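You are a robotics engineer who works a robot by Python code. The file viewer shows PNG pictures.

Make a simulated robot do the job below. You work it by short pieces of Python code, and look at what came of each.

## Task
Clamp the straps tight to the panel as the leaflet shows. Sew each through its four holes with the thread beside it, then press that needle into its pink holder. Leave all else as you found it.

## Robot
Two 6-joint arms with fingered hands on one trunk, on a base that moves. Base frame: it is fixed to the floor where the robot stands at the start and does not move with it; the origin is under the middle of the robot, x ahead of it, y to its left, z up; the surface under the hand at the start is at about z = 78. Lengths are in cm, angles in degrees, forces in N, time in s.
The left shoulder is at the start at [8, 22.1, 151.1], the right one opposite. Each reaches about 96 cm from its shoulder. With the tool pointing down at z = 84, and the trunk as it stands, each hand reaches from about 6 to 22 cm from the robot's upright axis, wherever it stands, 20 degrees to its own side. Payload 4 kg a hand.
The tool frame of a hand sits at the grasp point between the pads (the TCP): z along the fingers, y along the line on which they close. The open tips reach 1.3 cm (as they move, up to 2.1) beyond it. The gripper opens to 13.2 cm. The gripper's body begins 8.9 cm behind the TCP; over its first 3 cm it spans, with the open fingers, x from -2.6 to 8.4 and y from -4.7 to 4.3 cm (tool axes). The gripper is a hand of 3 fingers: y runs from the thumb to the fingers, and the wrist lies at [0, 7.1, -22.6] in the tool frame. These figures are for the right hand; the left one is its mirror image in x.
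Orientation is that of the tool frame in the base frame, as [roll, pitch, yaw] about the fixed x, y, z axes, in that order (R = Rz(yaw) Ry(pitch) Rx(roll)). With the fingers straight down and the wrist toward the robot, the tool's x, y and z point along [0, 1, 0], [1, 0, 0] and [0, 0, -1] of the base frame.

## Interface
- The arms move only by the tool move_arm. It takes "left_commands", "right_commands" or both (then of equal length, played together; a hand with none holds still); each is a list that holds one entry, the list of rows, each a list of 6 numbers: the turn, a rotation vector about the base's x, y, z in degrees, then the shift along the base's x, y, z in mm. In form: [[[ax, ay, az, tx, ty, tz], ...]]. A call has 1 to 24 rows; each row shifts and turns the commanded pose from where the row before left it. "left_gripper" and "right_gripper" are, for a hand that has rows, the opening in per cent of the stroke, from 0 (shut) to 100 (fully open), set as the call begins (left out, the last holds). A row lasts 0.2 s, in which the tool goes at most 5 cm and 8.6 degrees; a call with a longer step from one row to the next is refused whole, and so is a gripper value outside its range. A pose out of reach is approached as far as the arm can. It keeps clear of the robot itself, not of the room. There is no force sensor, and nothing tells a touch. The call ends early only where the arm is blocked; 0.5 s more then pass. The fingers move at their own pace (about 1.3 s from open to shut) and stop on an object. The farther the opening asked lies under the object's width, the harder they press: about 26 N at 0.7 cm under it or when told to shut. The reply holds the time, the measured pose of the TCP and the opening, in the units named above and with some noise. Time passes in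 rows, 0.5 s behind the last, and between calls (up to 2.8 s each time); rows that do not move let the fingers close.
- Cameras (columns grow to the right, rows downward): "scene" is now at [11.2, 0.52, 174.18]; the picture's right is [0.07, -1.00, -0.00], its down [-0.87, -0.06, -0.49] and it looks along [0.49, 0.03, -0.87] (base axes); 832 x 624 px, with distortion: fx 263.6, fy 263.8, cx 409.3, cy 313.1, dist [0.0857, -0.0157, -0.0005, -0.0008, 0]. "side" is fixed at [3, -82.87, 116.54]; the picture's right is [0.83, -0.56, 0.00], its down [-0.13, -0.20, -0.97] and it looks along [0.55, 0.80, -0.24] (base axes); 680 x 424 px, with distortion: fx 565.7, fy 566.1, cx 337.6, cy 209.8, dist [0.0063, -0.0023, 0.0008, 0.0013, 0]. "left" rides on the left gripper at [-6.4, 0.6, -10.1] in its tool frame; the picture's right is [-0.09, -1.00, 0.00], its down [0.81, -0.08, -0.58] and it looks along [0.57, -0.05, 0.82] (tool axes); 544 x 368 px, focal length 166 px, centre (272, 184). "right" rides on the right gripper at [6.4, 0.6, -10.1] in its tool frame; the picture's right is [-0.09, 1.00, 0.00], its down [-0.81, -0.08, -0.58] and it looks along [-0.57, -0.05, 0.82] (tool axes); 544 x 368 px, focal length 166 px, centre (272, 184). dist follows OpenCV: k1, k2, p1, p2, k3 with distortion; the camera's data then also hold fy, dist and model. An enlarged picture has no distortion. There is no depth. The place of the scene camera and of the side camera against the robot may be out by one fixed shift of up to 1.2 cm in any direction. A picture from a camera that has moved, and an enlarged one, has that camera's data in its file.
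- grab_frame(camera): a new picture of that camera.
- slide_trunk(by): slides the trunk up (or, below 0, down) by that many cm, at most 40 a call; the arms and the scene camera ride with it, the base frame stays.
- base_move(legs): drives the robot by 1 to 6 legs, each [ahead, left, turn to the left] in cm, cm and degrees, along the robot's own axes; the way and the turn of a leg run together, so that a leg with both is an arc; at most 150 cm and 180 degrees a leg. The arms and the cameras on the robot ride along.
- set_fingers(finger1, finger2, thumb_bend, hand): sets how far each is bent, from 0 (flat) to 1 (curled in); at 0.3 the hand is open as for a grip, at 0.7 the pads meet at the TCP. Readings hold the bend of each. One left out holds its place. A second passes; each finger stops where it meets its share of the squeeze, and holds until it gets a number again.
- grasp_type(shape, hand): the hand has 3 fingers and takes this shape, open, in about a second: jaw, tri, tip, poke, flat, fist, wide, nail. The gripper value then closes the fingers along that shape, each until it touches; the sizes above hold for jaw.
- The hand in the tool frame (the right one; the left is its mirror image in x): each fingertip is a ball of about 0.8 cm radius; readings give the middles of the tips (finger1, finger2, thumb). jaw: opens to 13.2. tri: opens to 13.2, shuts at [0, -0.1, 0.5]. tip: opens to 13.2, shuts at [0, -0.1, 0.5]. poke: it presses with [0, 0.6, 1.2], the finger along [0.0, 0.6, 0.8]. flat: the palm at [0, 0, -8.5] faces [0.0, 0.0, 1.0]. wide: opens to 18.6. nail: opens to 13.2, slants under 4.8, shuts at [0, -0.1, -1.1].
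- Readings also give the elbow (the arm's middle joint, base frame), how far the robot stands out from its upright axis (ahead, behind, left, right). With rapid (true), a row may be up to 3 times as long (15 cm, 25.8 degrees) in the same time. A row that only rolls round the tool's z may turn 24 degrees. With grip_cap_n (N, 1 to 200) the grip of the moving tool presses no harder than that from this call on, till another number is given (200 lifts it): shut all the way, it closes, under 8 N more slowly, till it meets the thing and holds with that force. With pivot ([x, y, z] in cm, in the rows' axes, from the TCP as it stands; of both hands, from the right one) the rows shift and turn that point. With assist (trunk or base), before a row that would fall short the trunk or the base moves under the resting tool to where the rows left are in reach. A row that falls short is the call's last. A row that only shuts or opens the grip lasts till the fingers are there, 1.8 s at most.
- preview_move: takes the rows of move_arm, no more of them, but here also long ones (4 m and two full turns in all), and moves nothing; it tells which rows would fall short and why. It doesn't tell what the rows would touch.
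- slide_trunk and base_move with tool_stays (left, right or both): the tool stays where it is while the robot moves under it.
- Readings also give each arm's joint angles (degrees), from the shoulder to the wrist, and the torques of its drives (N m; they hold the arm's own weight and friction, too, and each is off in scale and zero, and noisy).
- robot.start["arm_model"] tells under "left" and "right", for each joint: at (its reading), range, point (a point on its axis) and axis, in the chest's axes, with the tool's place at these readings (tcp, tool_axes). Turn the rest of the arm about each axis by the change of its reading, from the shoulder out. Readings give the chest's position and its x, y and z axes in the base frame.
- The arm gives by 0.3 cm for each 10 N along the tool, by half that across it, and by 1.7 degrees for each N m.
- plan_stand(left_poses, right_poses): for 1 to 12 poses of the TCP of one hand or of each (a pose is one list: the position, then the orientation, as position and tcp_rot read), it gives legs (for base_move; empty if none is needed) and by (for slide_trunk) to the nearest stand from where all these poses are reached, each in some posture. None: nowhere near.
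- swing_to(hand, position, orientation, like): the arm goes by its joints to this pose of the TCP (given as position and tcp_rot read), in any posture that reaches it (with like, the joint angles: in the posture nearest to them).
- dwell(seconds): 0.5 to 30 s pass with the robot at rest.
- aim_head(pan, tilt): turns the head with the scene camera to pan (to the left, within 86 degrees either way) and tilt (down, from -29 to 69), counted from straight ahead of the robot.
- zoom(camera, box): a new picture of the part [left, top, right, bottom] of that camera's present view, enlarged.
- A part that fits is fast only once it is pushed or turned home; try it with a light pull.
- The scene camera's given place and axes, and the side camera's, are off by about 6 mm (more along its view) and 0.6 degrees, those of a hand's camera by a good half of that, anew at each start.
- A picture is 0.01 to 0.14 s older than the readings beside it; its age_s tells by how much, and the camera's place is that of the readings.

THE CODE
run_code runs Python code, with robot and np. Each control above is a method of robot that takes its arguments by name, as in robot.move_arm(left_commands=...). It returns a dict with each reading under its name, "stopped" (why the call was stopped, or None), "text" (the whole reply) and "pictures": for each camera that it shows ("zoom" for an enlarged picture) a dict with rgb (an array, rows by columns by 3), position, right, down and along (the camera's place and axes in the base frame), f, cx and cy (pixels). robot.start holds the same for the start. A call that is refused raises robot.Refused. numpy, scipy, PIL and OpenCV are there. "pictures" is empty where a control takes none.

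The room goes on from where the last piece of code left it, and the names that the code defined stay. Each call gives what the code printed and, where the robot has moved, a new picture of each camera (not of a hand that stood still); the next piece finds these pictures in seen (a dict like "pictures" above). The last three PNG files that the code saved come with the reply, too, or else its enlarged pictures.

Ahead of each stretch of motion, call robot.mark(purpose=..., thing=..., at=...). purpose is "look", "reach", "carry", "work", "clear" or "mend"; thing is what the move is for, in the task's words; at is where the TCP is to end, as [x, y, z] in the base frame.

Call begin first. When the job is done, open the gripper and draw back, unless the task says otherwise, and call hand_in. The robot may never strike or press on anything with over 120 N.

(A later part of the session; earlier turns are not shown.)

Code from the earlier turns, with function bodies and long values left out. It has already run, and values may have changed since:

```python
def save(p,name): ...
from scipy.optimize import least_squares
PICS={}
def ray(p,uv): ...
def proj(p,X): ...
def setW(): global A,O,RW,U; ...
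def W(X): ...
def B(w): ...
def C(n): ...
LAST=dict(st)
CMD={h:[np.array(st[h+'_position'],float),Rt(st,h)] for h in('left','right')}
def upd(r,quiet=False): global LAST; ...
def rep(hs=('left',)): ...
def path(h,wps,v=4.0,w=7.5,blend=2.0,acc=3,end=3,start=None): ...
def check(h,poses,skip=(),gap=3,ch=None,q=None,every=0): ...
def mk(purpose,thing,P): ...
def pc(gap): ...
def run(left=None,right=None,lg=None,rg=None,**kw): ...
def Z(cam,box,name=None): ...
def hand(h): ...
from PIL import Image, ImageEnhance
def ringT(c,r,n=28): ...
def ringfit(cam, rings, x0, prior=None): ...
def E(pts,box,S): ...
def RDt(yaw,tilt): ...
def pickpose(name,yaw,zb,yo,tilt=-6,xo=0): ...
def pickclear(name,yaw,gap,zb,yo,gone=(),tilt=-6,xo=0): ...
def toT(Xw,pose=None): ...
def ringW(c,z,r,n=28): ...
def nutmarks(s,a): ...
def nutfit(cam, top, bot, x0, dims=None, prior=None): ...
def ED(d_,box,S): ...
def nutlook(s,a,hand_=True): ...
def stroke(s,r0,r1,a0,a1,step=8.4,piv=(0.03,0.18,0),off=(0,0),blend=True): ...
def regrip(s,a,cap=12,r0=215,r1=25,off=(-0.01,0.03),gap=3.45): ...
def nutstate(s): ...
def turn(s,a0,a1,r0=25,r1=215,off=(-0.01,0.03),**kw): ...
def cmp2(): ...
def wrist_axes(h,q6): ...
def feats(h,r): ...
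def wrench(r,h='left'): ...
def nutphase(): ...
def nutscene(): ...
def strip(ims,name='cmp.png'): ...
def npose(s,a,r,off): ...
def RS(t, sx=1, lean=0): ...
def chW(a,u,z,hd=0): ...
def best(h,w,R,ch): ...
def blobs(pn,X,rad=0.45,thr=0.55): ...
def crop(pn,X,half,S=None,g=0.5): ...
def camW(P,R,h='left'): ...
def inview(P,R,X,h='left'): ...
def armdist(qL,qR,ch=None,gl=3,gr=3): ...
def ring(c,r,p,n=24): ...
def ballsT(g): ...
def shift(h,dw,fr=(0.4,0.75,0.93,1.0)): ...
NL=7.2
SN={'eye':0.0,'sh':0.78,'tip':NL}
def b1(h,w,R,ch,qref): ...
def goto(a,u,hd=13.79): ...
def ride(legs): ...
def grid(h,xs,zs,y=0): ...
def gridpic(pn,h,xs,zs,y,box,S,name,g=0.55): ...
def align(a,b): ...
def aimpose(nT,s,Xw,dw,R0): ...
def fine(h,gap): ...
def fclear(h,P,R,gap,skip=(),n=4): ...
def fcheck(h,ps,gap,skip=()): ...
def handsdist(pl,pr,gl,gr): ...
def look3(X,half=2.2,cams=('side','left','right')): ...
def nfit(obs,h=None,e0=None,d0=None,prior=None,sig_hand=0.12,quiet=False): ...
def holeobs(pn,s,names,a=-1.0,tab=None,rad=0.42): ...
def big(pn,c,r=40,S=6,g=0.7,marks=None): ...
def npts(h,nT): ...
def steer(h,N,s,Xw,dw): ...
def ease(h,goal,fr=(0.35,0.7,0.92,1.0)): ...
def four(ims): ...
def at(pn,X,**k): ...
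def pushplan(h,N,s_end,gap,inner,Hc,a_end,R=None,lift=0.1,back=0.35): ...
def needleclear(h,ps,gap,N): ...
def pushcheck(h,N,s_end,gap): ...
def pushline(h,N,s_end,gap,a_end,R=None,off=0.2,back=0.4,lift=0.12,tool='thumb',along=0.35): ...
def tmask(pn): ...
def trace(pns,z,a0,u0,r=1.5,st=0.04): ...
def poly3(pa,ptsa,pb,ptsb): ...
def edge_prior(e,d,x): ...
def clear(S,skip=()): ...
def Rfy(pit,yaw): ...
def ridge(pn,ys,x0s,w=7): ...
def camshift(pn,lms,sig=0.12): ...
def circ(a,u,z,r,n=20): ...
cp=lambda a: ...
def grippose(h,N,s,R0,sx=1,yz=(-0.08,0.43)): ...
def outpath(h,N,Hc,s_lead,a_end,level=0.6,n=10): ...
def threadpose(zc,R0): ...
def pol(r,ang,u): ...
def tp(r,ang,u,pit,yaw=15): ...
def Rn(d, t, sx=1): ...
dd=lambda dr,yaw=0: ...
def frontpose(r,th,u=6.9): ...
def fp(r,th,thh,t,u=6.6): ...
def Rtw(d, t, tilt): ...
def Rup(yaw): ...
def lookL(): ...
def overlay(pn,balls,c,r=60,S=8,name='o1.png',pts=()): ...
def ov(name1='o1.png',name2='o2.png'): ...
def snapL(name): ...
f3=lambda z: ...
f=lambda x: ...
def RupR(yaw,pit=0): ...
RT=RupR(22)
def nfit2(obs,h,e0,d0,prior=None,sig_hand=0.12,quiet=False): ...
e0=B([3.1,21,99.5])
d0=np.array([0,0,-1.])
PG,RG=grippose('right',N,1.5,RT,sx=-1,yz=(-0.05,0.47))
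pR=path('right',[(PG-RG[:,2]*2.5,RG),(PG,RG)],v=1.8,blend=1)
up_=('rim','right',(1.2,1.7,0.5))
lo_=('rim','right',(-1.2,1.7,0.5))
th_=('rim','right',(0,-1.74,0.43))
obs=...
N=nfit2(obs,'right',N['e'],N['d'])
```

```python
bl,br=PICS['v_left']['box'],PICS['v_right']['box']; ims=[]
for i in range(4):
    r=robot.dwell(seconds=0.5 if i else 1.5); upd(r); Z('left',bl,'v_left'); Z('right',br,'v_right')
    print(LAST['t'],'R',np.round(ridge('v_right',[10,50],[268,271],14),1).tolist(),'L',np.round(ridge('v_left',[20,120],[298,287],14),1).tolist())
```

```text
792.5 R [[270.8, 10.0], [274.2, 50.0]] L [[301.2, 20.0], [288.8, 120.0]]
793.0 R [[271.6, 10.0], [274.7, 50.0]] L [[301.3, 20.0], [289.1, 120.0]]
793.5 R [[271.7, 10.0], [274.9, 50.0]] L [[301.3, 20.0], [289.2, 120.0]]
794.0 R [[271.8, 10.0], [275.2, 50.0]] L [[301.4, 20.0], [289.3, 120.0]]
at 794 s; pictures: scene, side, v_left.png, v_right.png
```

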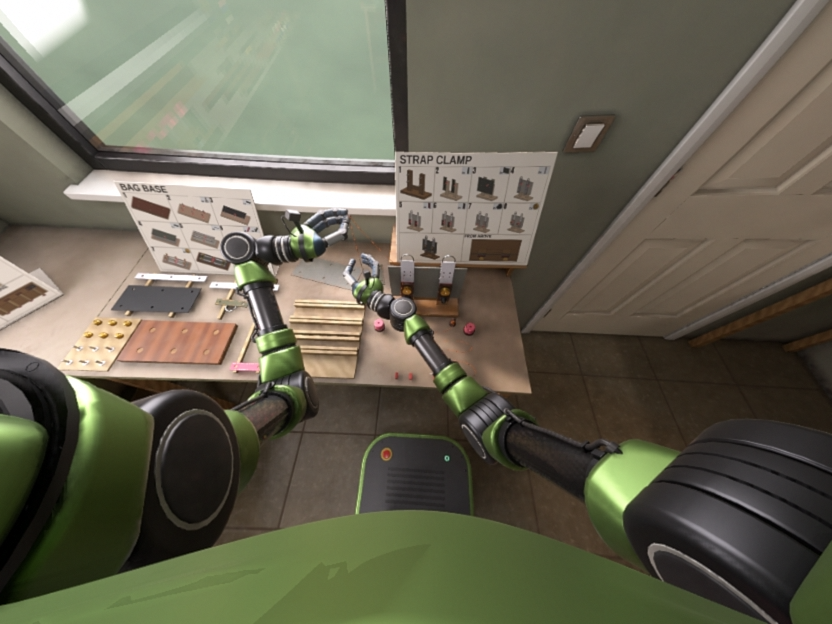

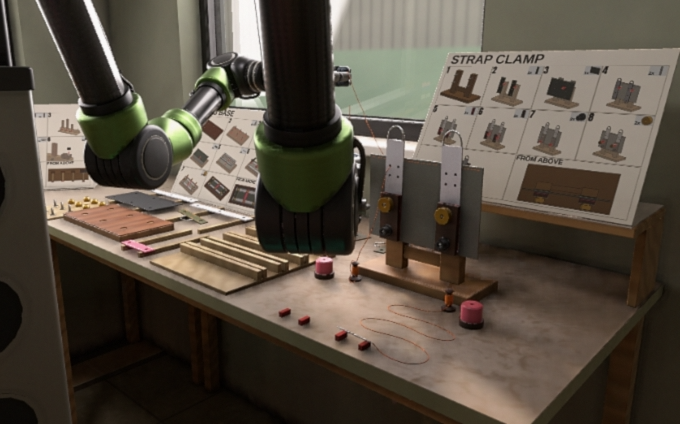

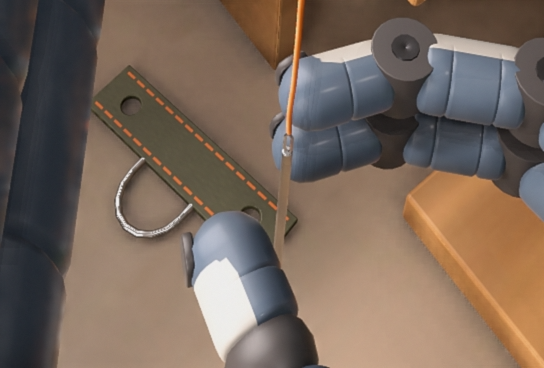

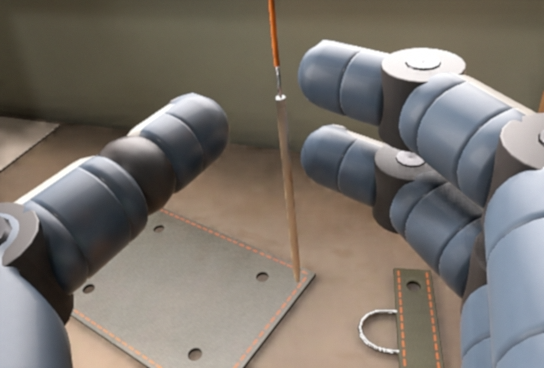

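```python
P,R=CMD['right']; g=(P+R@[0.03,0.40,-0.15],R)
run(right=ease('right',g,(0.5,0.9,1.0,1.0)))
run(right=[g],rg=0,grip_cap_n=2); print(LAST['t'],LAST['right_fingertips'],LAST['right_finger_gap'])
Z('left',bl,'v_left'); Z('right',br,'v_right')
```

```text
796.3 [[1.24, 0.54, 0.36], [-1.16, 0.39, 0.49], [-0.11, -0.55, 0.31]] 0.01
at 797 s; pictures: scene, right, side, v_left.png, v_right.png
```

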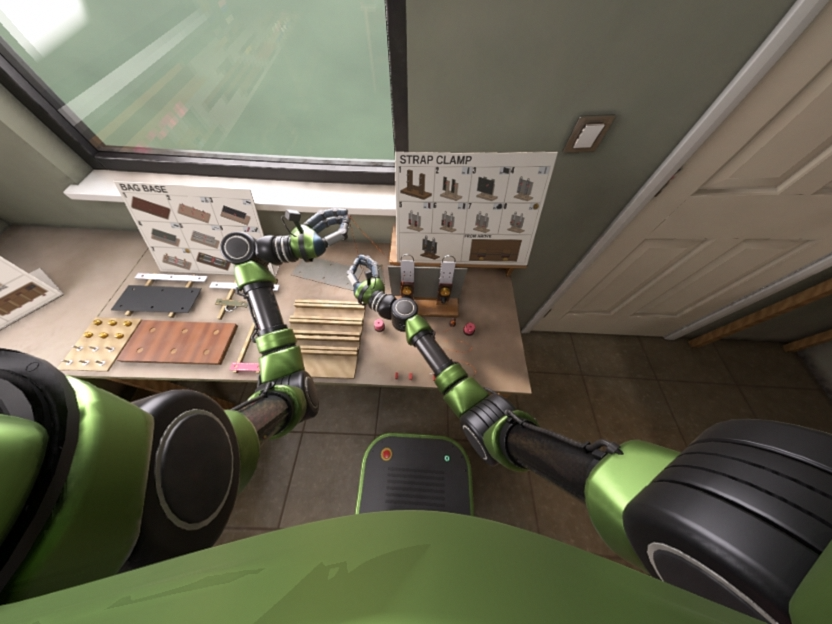

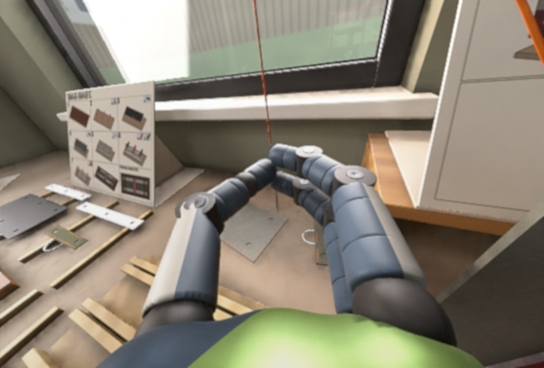

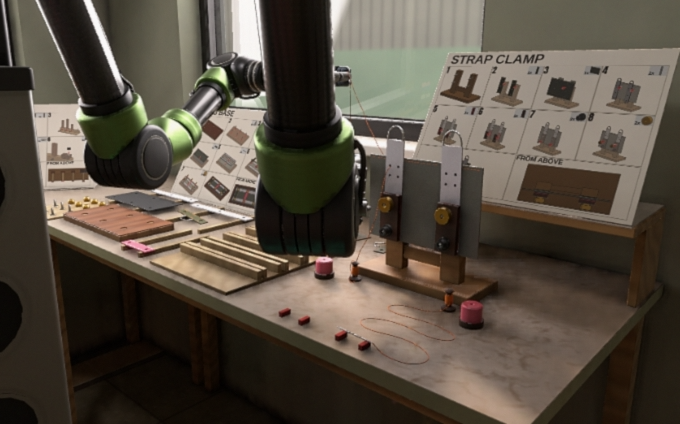

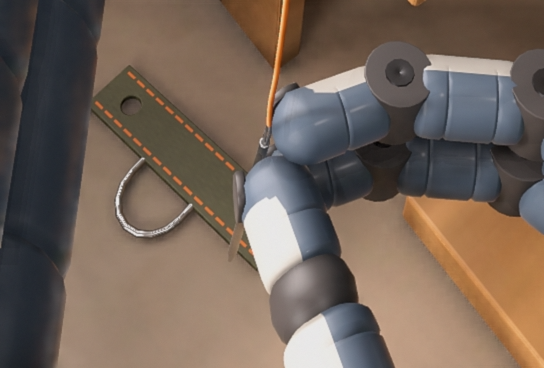

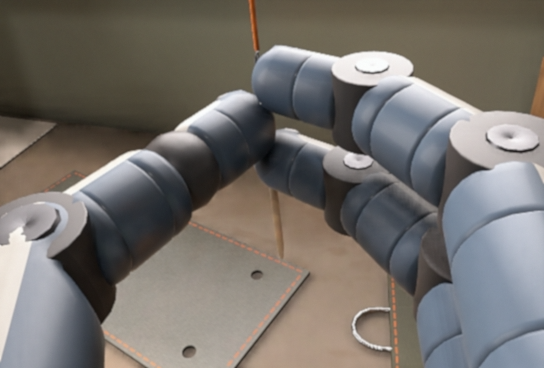

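```python
P,R=CMD['right']
run(right=[(P,R)],rg=pc(1.2)); r=robot.dwell(seconds=3.0); upd(r); print(LAST['right_fingertips'],LAST['right_finger_gap'])
Z('left',bl,'v_left'); Z('right',br,'v_right')
four([big('v_right',(268,85)),big('v_right',(285,265)),big('v_left',(275,145),60,8),big('v_left',(245,215),60,8)])
```

```text
[[1.26, 1.4, 0.5], [-1.27, 1.42, 0.5], [0.03, -1.47, 0.38]] 1.17
at 804 s; pictures: scene, right, side, v_left.png, v_right.png, o1.png
```

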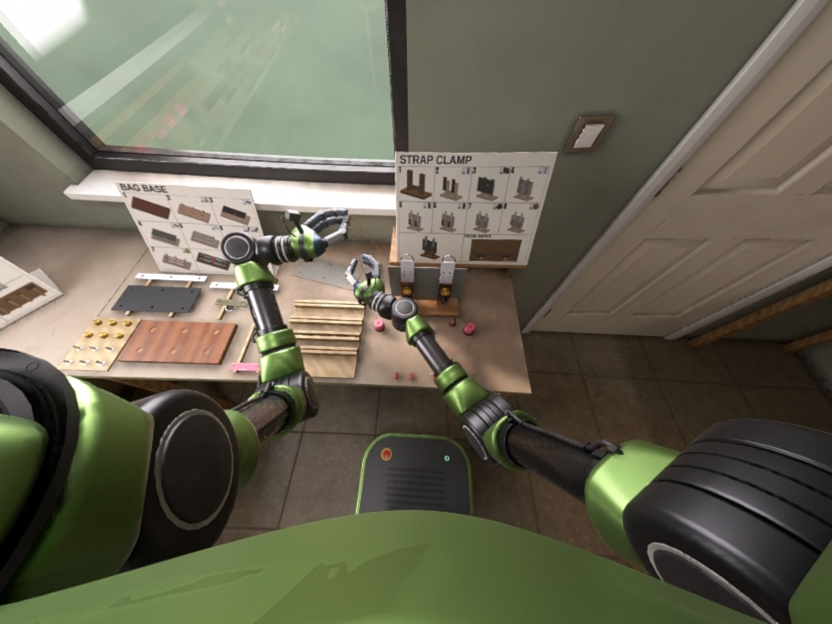

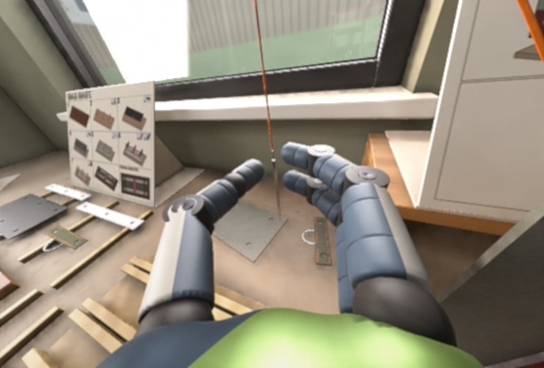

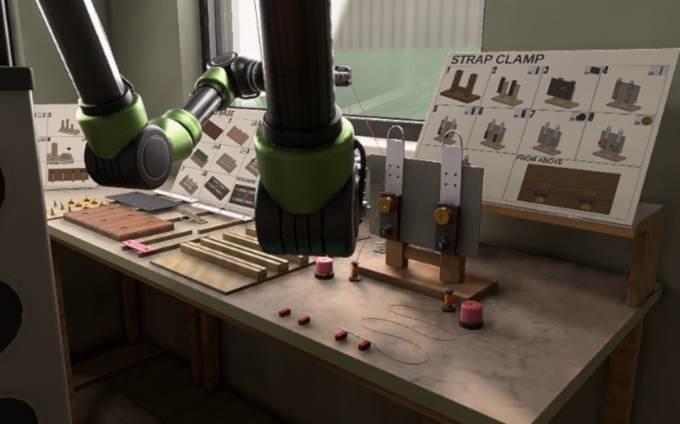

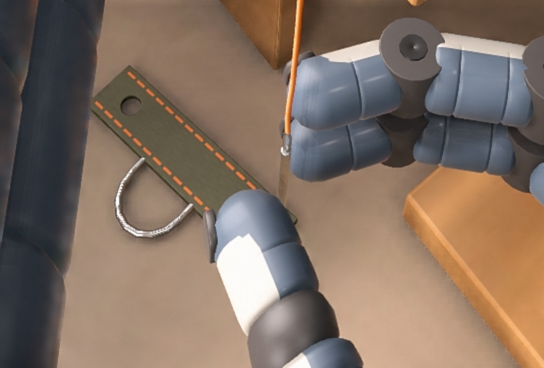

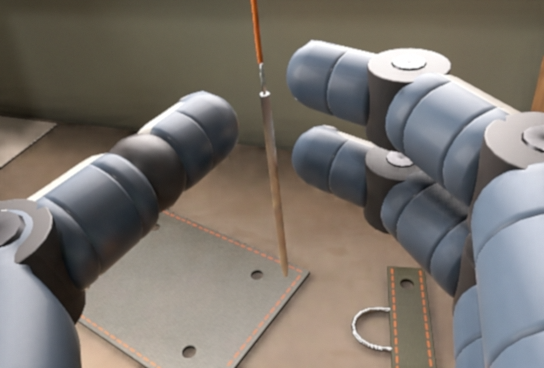

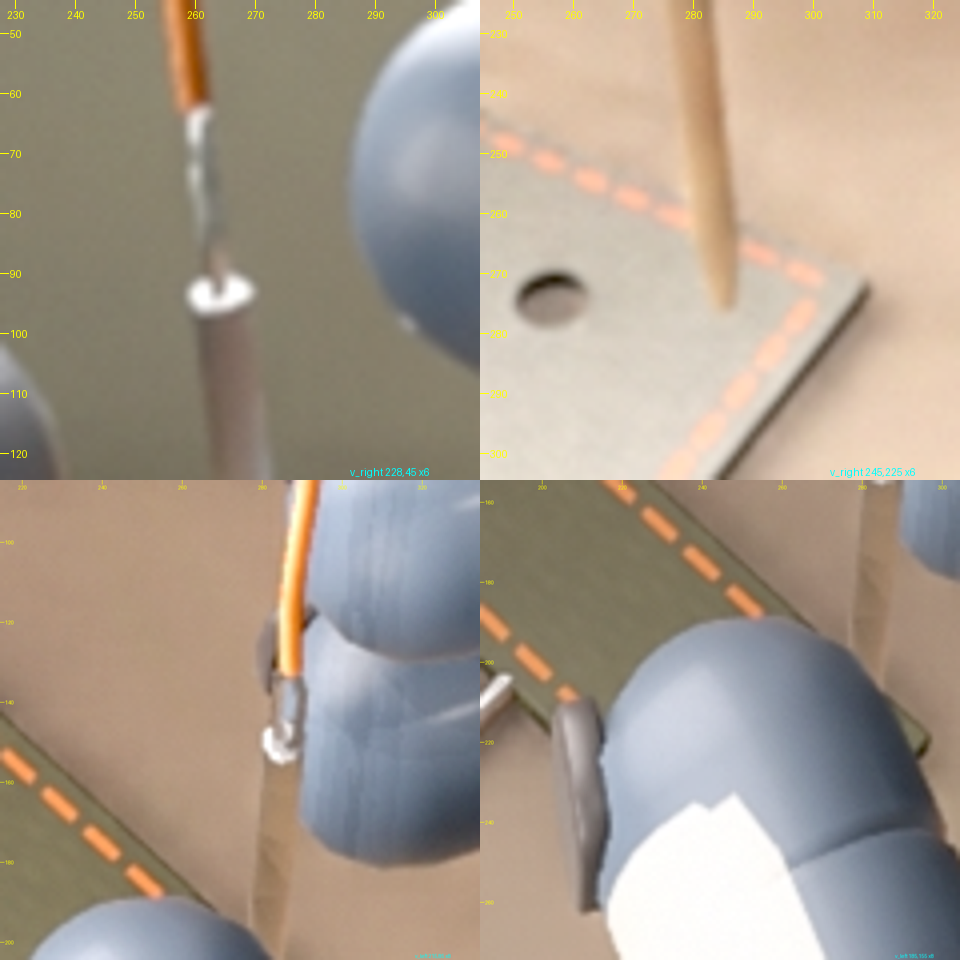

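```python
up_=('rim','right',(1.2,1.4,0.5)); lo_=('rim','right',(-1.2,1.4,0.5)); th_=('rim','right',(0,-1.45,0.41))
obs=[('v_right','eye',(260.5,62.5),1.0),('v_right','sh',(264.3,93.3),1.0),('v_right','tip',(285.2,276),1.0),('v_right','on',(267.5,120)),('v_right','on',(279.5,228)),
     ('v_left','eye',(287,133.5),1.5),('v_left','sh',(284.5,151),1.5),('v_left','on',(281.7,192)),
     ('v_left',up_,(300,121),1.5),('v_left',up_,(320,129),1.5),('v_left',lo_,(294,173),1.5),('v_left',lo_,(312,181),1.5),
     ('v_left',th_,(254,189),1.5),('v_left',th_,(228,199),1.5),('v_left',th_,(216,217),1.5),('v_left',th_,(276,197),1.5)]
N=nfit2(obs,'right',N['e'],N['d'])
```

```text
eye [ 3.92 20.94 99.24] tip [ 3.96 20.95 92.04] dir [0.006, 0.001, -1.0] 
  offs L [ 0.02 -0.07  0.02] R [-0.02  0.07 -0.02] 
  res [-0.2  0.5 -0.5 -0.   0.1  0.3 -0.5  0.2  0.3 -0.8  0.7 -0.6 -0.5 -0.8  0.2 -1.5 -0.2 -0.4  0.3  0.8 -0. ]
   right tool: eye [ 1.59 -0.    0.52] tip [-5.61  0.14  0.54] | at x=-1.2,0,1.2 (y,z): [[0.05, 0.53], [0.03, 0.52], [0.01, 0.52]] s0 1.59 sd [0.02 0.01 0.03]
at 804 s; pictures: none, as the robot has not moved
```

```python
P,R=CMD['right']; g=(P+R@[0,0.03,0.07],R)
run(right=[g,g])
run(right=[g],rg=0.5,grip_cap_n=3); print(LAST['t'],LAST['right_fingertips'],LAST['right_finger_gap'],LAST['right_bend'])
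r=robot.dwell(seconds=1.0); upd(r); print(LAST['t'],LAST['right_fingertips'],LAST['right_finger_gap'])
Z('left',bl,'v_left'); Z('right',br,'v_right')
```

```text
805.3 [[1.25, 0.48, 0.5], [-1.21, 0.62, 0.49], [0.01, -0.38, 0.34]] 0.0 [0.71, 0.71, 0.7]
806.4 [[1.25, 0.48, 0.5], [-1.21, 0.62, 0.49], [0.01, -0.38, 0.34]] 0.0
at 807 s; pictures: scene, right, side, v_left.png, v_right.png
```

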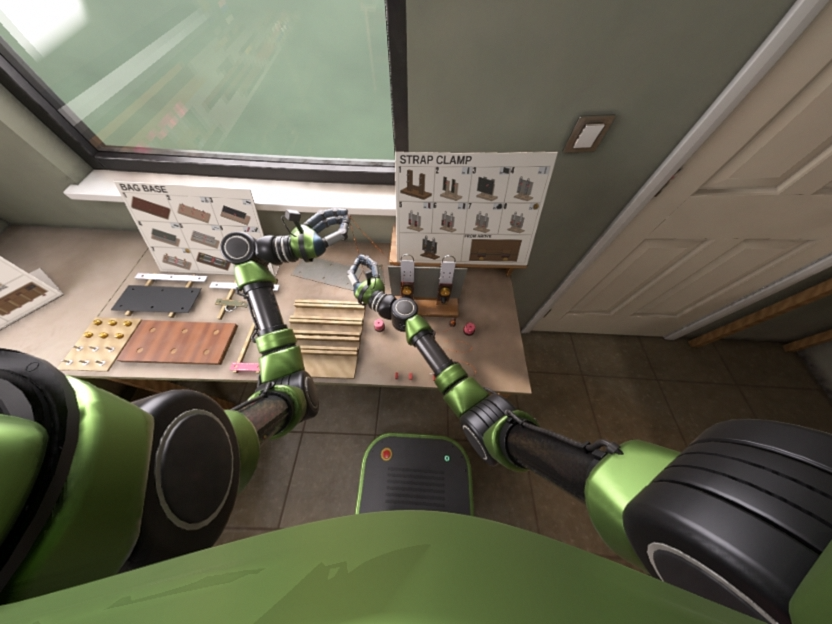

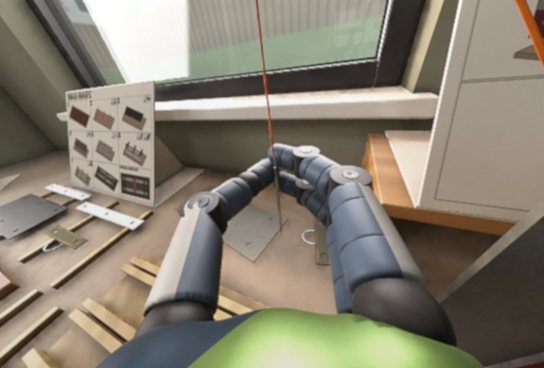

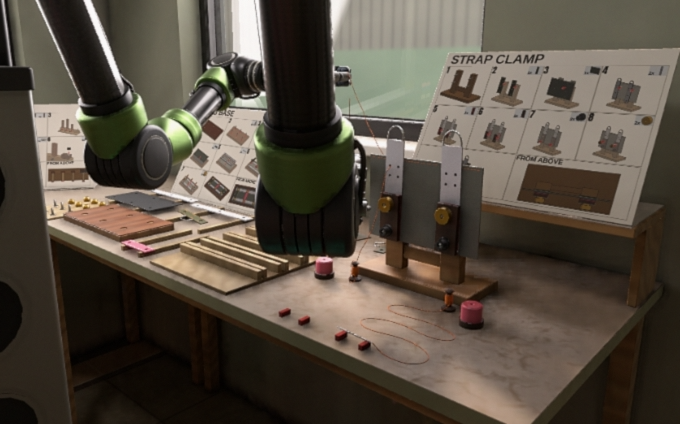

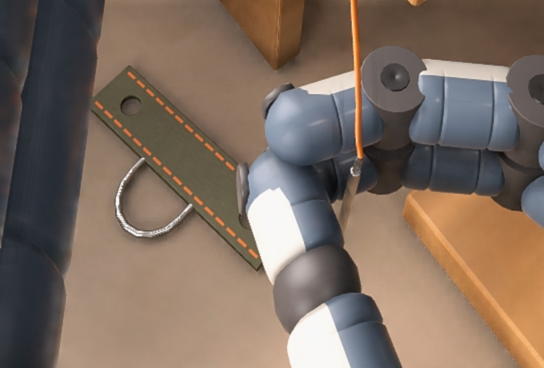

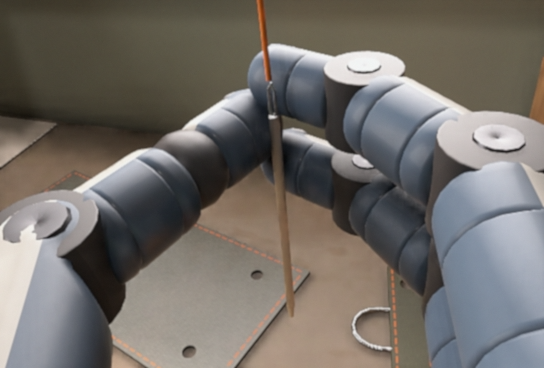

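```python
P,R=CMD['right']; g=(P+R@[-0.85,0,-0.03],R)
run(right=[(P,R)]+ease('right',g),rg=pc(1.2)); r=robot.dwell(seconds=3.0); upd(r); print(LAST['right_fingertips'],LAST['right_finger_gap'],LAST['right_bend'])
look3(W(N['e']+3.3*N['d']),4.9,('right',)); br=PICS['v_right']['box']; Z('left',bl,'v_left')
four([at('v_right',N['e']+0.3*N['d']),at('v_right',N['e']+7.2*N['d']),big('v_left',(295,150),60,8),big('v_left',(245,225),60,8)])
```

```text
[[1.21, 1.38, 0.45], [-1.2, 1.39, 0.55], [-0.1, -1.43, 0.37]] 1.07 [0.67, 0.66, 0.67]
at 815 s; pictures: scene, right, side, v_right.png, v_left.png, o1.png
```

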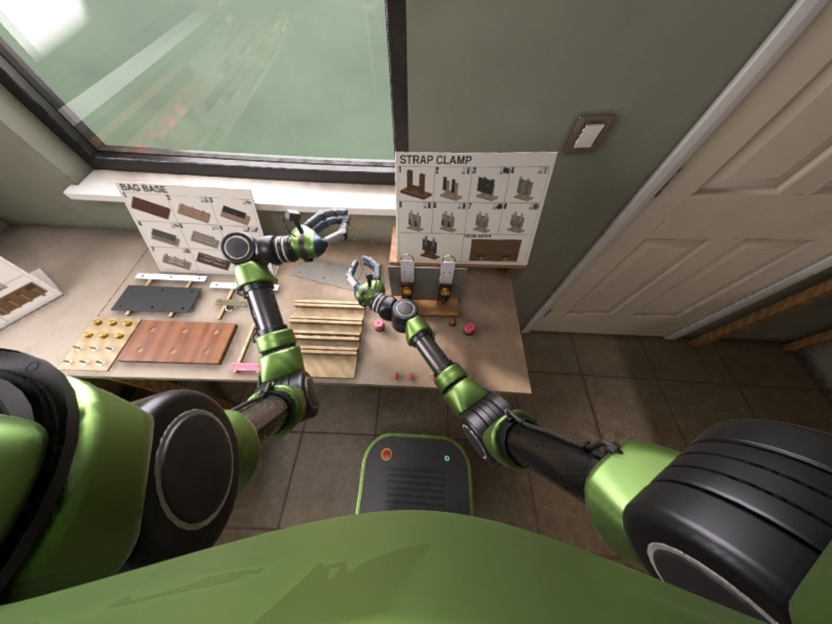

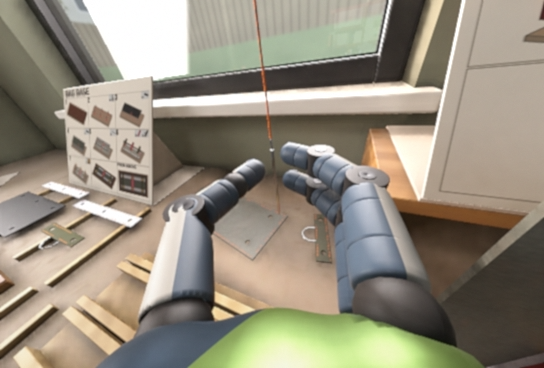

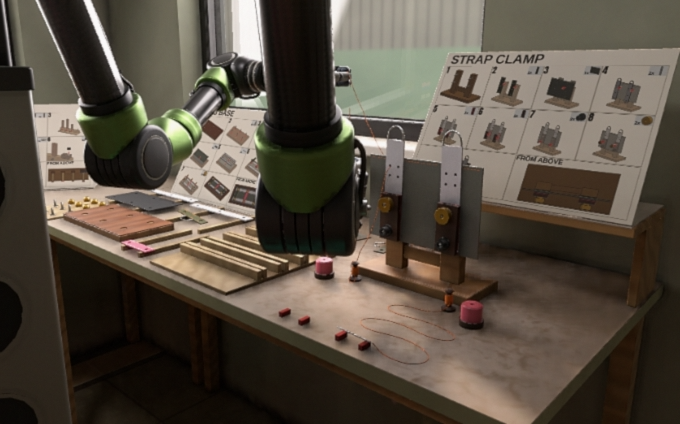

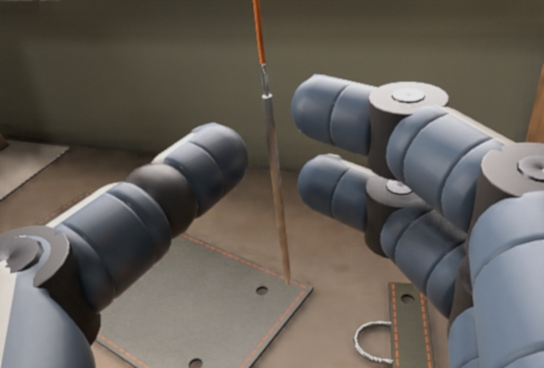

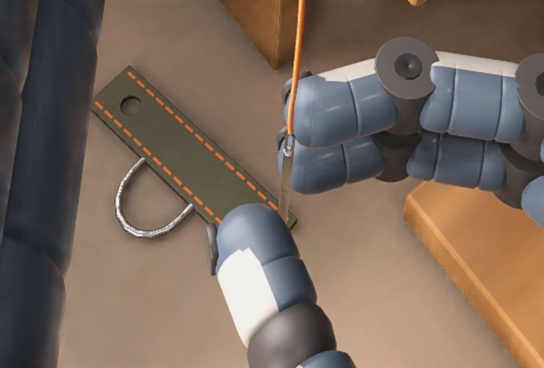

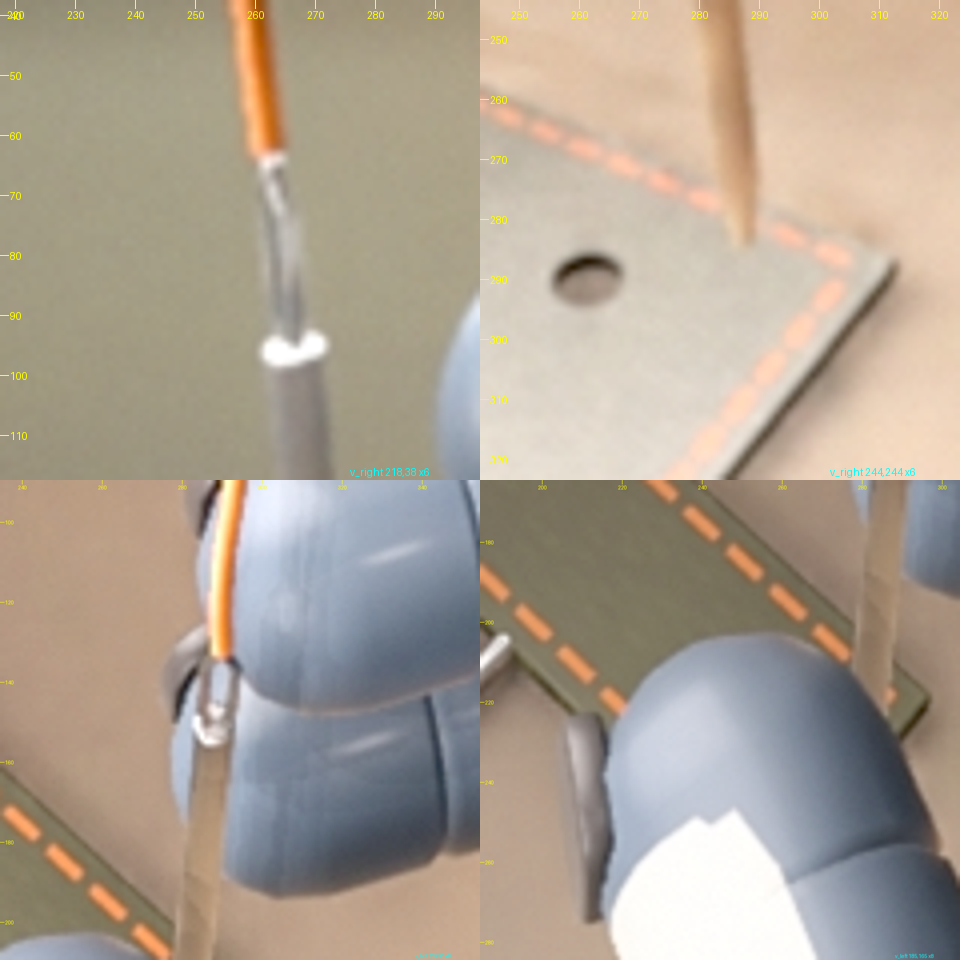

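```python
up_=('rim','right',(1.2,1.38,0.5)); lo_=('rim','right',(-1.2,1.38,0.5)); th_=('rim','right',(0,-1.43,0.41))
obs=[('v_right','eye',(262.3,63),1.0),('v_right','sh',(266.5,95.5),1.0),('v_right','tip',(287.3,284.5),1.0),('v_right','on',(268,113)),('v_right','on',(283.5,248)),
     ('v_left','eye',(290,133.5),1.5),('v_left','sh',(287.5,151.5),1.5),('v_left','on',(283.5,205)),
     ('v_left',up_,(283.5,112),1.5),('v_left',up_,(300,141.5),1.5),('v_left',up_,(317,148),1.5),('v_left',lo_,(277,160),1.5),('v_left',lo_,(294,190),1.5),('v_left',lo_,(308,194),1.5),
     ('v_left',th_,(254,202.5),1.5),('v_left',th_,(228,213),1.5),('v_left',th_,(217,232),1.5),('v_left',th_,(276,211),1.5)]
N=nfit2(obs,'right',N['e'],N['d'])
```

```text
eye [ 3.91 20.89 99.25] tip [ 3.9  20.89 92.05] dir [-0.001, 0.001, -1.0] 
  offs L [ 0.03 -0.07  0.07] R [-0.03  0.07 -0.07] 
  res [-0.1  0.6 -0.7 -0.2  0.3  0.3 -0.2 -0.1  0.2 -0.6  0.7 -0.6 -0.4 -0.5  0.1  1.3 -0.  -1.1 -1.1  0.1  0.7  0.5  0.3]
   right tool: eye [ 2.41 -0.03  0.44] tip [-4.79  0.08  0.42] | at x=-1.2,0,1.2 (y,z): [[0.02, 0.43], [0.0, 0.44], [-0.01, 0.44]] s0 2.41 sd [0.02 0.01 0.03]
at 815 s; pictures: none, as the robot has not moved
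```

```python
ims=[]
for b in (0.69,0.70):
    r=robot.set_fingers(finger1=b,finger2=b,thumb_bend=b,hand='right'); upd(r); print(b,LAST['t'],LAST['right_fingertips'],LAST['right_bend'],LAST['right_finger_gap'],LAST['right_shape'])
    Z('left',bl,'v_left'); Z('right',br,'v_right'); ims.append(np.hstack([PICS['v_left']['rgb'],PICS['v_right']['rgb']]))
Image.fromarray(np.vstack(ims)).save('o1.png')
```

```text
0.69 816.1 [[1.21, 1.16, 0.51], [-1.19, 1.0, 0.61], [0.01, -1.13, 0.38]] [0.68, 0.68, 0.69] 0.98 fingers
0.7 817.5 [[1.19, 0.84, 0.51], [-1.14, 0.85, 0.61], [-0.02, -0.88, 0.4]] [0.7, 0.7, 0.7] 0.58 fingers
at 818 s; pictures: scene, right, side, v_left.png, v_right.png, o1.png
```

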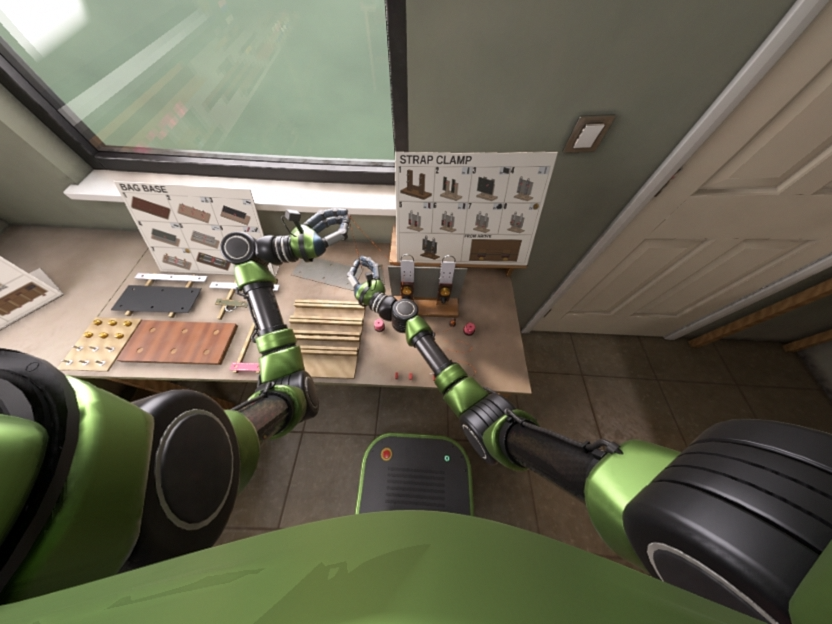

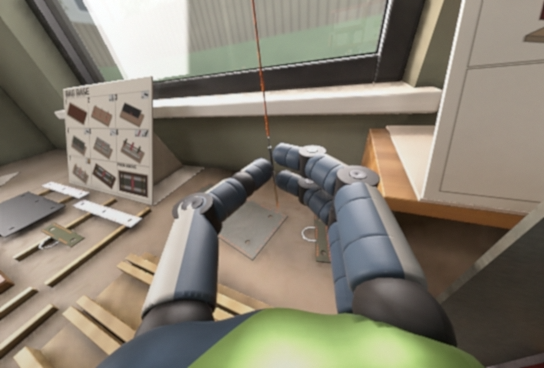

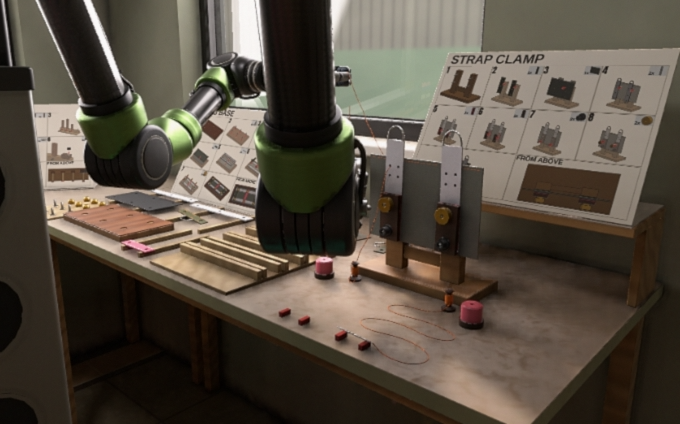

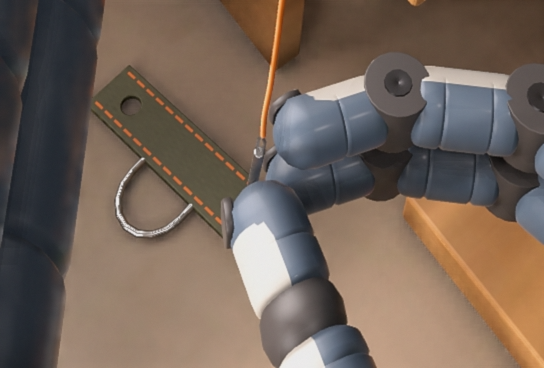

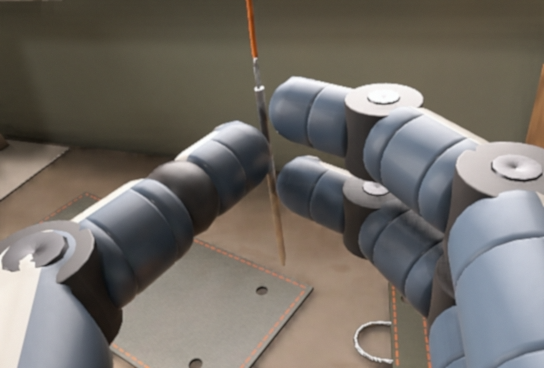

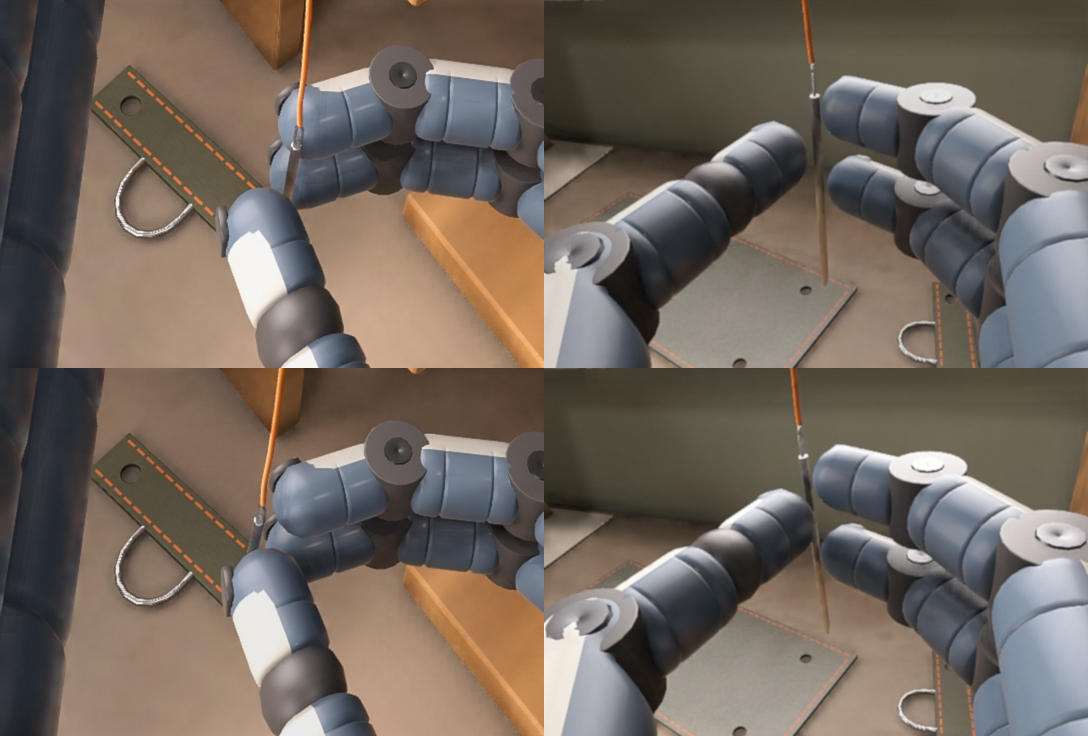

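```python
P,R=CMD['right']; g=(P+R@[0,0.0,-0.02],R)
run(right=[g],rg=pc(1.5)); r=robot.dwell(seconds=3.5); upd(r); print(LAST['right_fingertips'],LAST['right_finger_gap'],LAST['right_shape'])
Z('left',bl,'v_left'); Z('right',br,'v_right'); im0=np.hstack([PICS['v_left']['rgb'],PICS['v_right']['rgb']])
print('L thread',np.round(ridge('v_left',[20,120],[300,290],14),1).tolist(),'R',np.round(ridge('v_right',[10,50],[257,261],14),1).tolist())
run(right=[g],rg=0,grip_cap_n=5); print(LAST['t'],LAST['right_fingertips'],LAST['right_finger_gap'])
r=robot.dwell(seconds=1.0); upd(r); print(LAST['t'],LAST['right_fingertips'],LAST['right_finger_gap'])
Z('left',bl,'v_left'); Z('right',br,'v_right'); Image.fromarray(np.vstack([im0,np.hstack([PICS['v_left']['rgb'],PICS['v_right']['rgb']])])).save('o1.png')
```

```text
[[1.13, 1.64, 0.52], [-1.15, 1.49, 0.61], [0.07, -1.67, 0.4]] 1.41 jaw
L thread [[301.4, 20.0], [289.0, 120.0]] R [[255.9, 10.0], [260.0, 50.0]]
826.2 [[1.18, 0.48, 0.43], [-1.18, 0.38, 0.49], [-0.05, -0.5, 0.33]] 0.01
827.3 [[1.18, 0.48, 0.43], [-1.29, 0.28, 0.42], [-0.05, -0.5, 0.33]] 0.01
at 828 s; pictures: scene, right, side, v_left.png, v_right.png, o1.png
```

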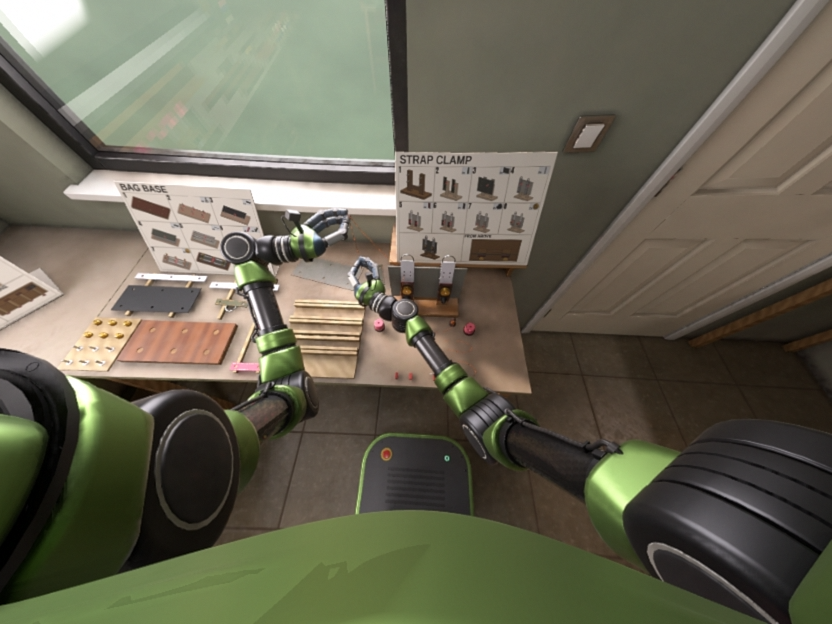

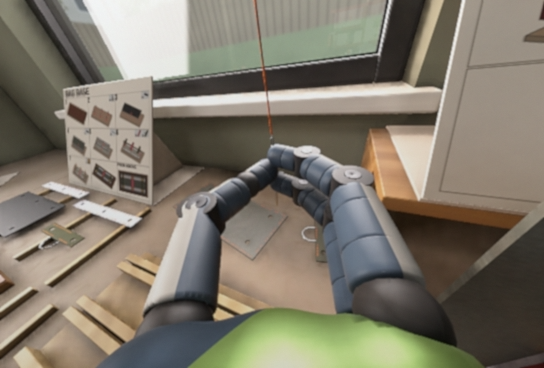

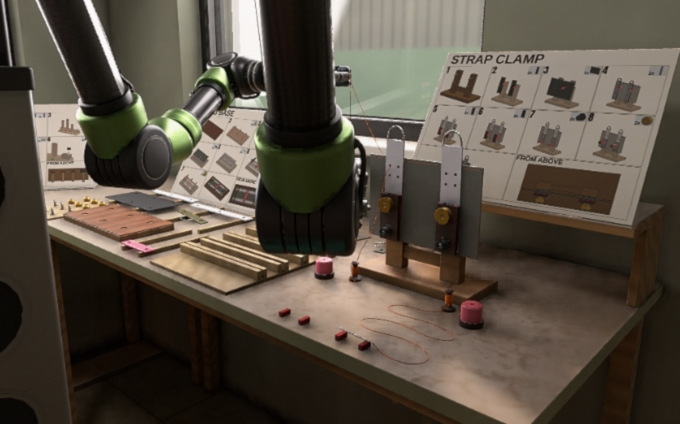

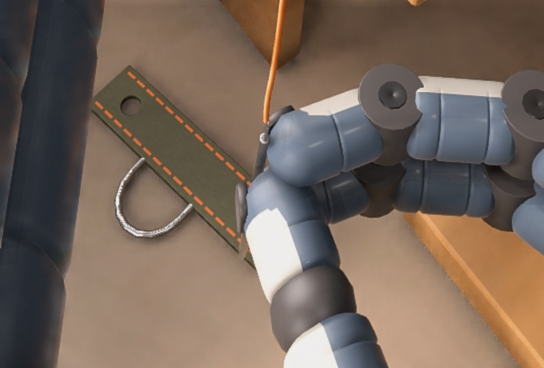

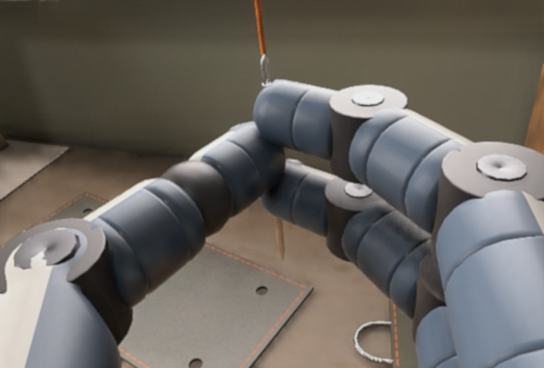

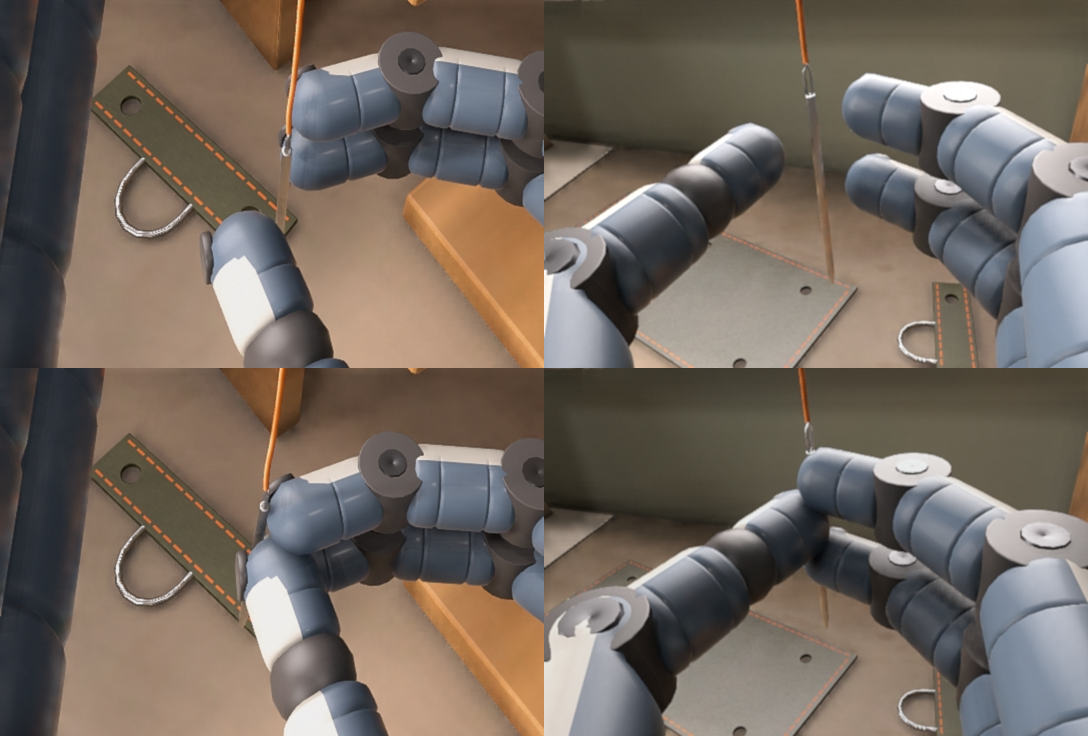

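```python
import inspect
for c in ['scene','side','left','right']:
    r=robot.grab_frame(camera=c); p=r['pictures'][c]; save(p,'g_'+c+'.png')
print(r['text'][:1500])
print(robot.start['text'][:3000] if 'text' in robot.start else robot.start.keys())
import os; print(os.getcwd()); print(sorted(os.listdir('.'))[:300])
```

```text
taken
t: 0.0
left_position: [72.77, 22.18, 98.1]
left_tcp_rot: [151.4, 0.0, 89.9]
left_finger_gap: 13.16
left_shape: jaw
left_bend: [0.3, 0.3, 0.3]
left_fingertips: [[-1.23, 7.45, 0.39], [1.14, 7.39, 0.52], [0.02, -7.6, 0.43]]
left_joint angles: [0.0, 36.6, 0.0, 56.9, 0.0, -104.6, -0.1]
left_joint torques: [4.29, 18.72, 0.83, 8.2, -0.18, -0.02, -0.1]
left_elbow: [33.15, 22.0, 123.38]
right_position: [66.18, -16.34, 97.83]
right_tcp_rot: [-179.9, -0.1, 90.1]
right_finger_gap: 13.2
right_shape: jaw
right_bend: [0.3, 0.3, 0.3]
right_fingertips: [[1.27, 7.37, 0.48], [-1.22, 7.42, 0.47], [0.01, -7.54, 0.36]]
right_joint angles: [-5.0, 54.9, 0.0, 21.2, 3.6, -115.8, 5.4]
right_joint torques: [0.29, 24.61, 0.49, 6.51, 0.01, -0.65, -0.05]
right_elbow: [40.74, -19.02, 132.66]
trunk travel left (down, up): [-76.4, 7.6]
robot x, y, heading: [0.15, -0.29, -0.2]
stands out: [80.7, 29.0, 29.3, 29.8]
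chest position: [0.62, 0.02, 151.2]
chest axes: [[1.0, 0.0, -0.0039], [0.0, 1.0, -0.0002], [0.0039, 0.0002, 1.0]]
head pan, tilt: [3.7, 60.1]
/workdir/runs/start0
['.link', '.mark', '.new', '.shown', 'a.png', 'ax_L.png', 'b.png', 'c.png', 'c0.png', 'c1.png', 'c2.png', 'c_h.png', 'cap_h.png', 'cap_s.png', 'cmp.png', 'cmp2.png', 'cmp3.png', 'crops.png', 'cs0.png', 'cs1.png', 'e0.png', 'e1.png', 'e2.png', 'e3.png', 'f_h.png', 'fall_l.png', 'fall_s.png', 'fb_h.png', 'fb_h2.png', 'fb_s.png', 'fb_s2.png', 'fing.png', 'fing2.png', 'g_h.png', 'g_l.png', 'g_left.png', 'g_right.png', 'g_s.png', 'g_scene.png', 'g_side.png', 'h.png', 'h1.png', 'h11.png', 'h12.png', 'h12_o.png', 'h13.png', 'h14.png', 'h2.png', 'h3.png', 'h4.png', 'h5.png', 'h6.png', 'h7.png', 'h8.png', 'h9.png', 'h_hL.png', 'h_hR.png', 'h_sL.png', 'h_sR.png', 'i_h.png', 'i_l.png', 'i_s.png', 'j_l.png', 'j_s.png', 'k_h.png', 'k_l.png', 'k_l0.png', 'k_s.png', 'k_s2.png', 'k_s3.png', 'l.png', 'l0.png', 'l1.png', 'l1_.png', 'l1__big.png', 'l2.png', 'l2_.png', 'l4.png', 'l5.png', 'l5_o.png', 'l6.png', 'l7.png', 'l8.png', 'l_o.png', 'lf1.png', 'lf2.png', 'lf3.png', 'lf4.png', 'm_h.png', 'm_r.png', 'm_s.png', 'miss_l_big.png', 'nL_h.png', 'nL_s.png', 'nR_h.png', 'nR_s.png', 'n_left.png', 'n_right.png', 'n_scene.png', 'n_side.png', 'now.json', 'o1.png', 'o2.png', 'o3.png', 'p_l.png', 'p_l2.png', 'p_s.png', 'p_s0.png', 'pics', 'pl.png', 'pr.png', 'printed.txt', 'r1.png', 'r4.png', 's.png', 's0.png', 's1.png', 's10.png', 's11.png', 's12.png', 's13.png', 's15.png', 's15_o.png', 's2.png', 's2_.png', 's3.png', 's4.png', 's5.png', 's6.png', 's7.png', 's8.png', 's9.png', 't.png', 't_r2.png', 'v_l2.png', 'v_l3.png', 'v_left.png', 'v_r2.png', 'v_r3.png', 'v_right.png', 'v_s2.png', 'v_scene.png', 'v_side.png', 'w_left0.png', 'w_left2.png',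 'w_right.png', 'w_scene.png', 'w_scene2.png', 'w_side.png', 'w_side2.png', 'z1.png', 'z2.png', 'z3.png']
at 832 s; pictures: g_side.png, g_left.png, g_right.png
```

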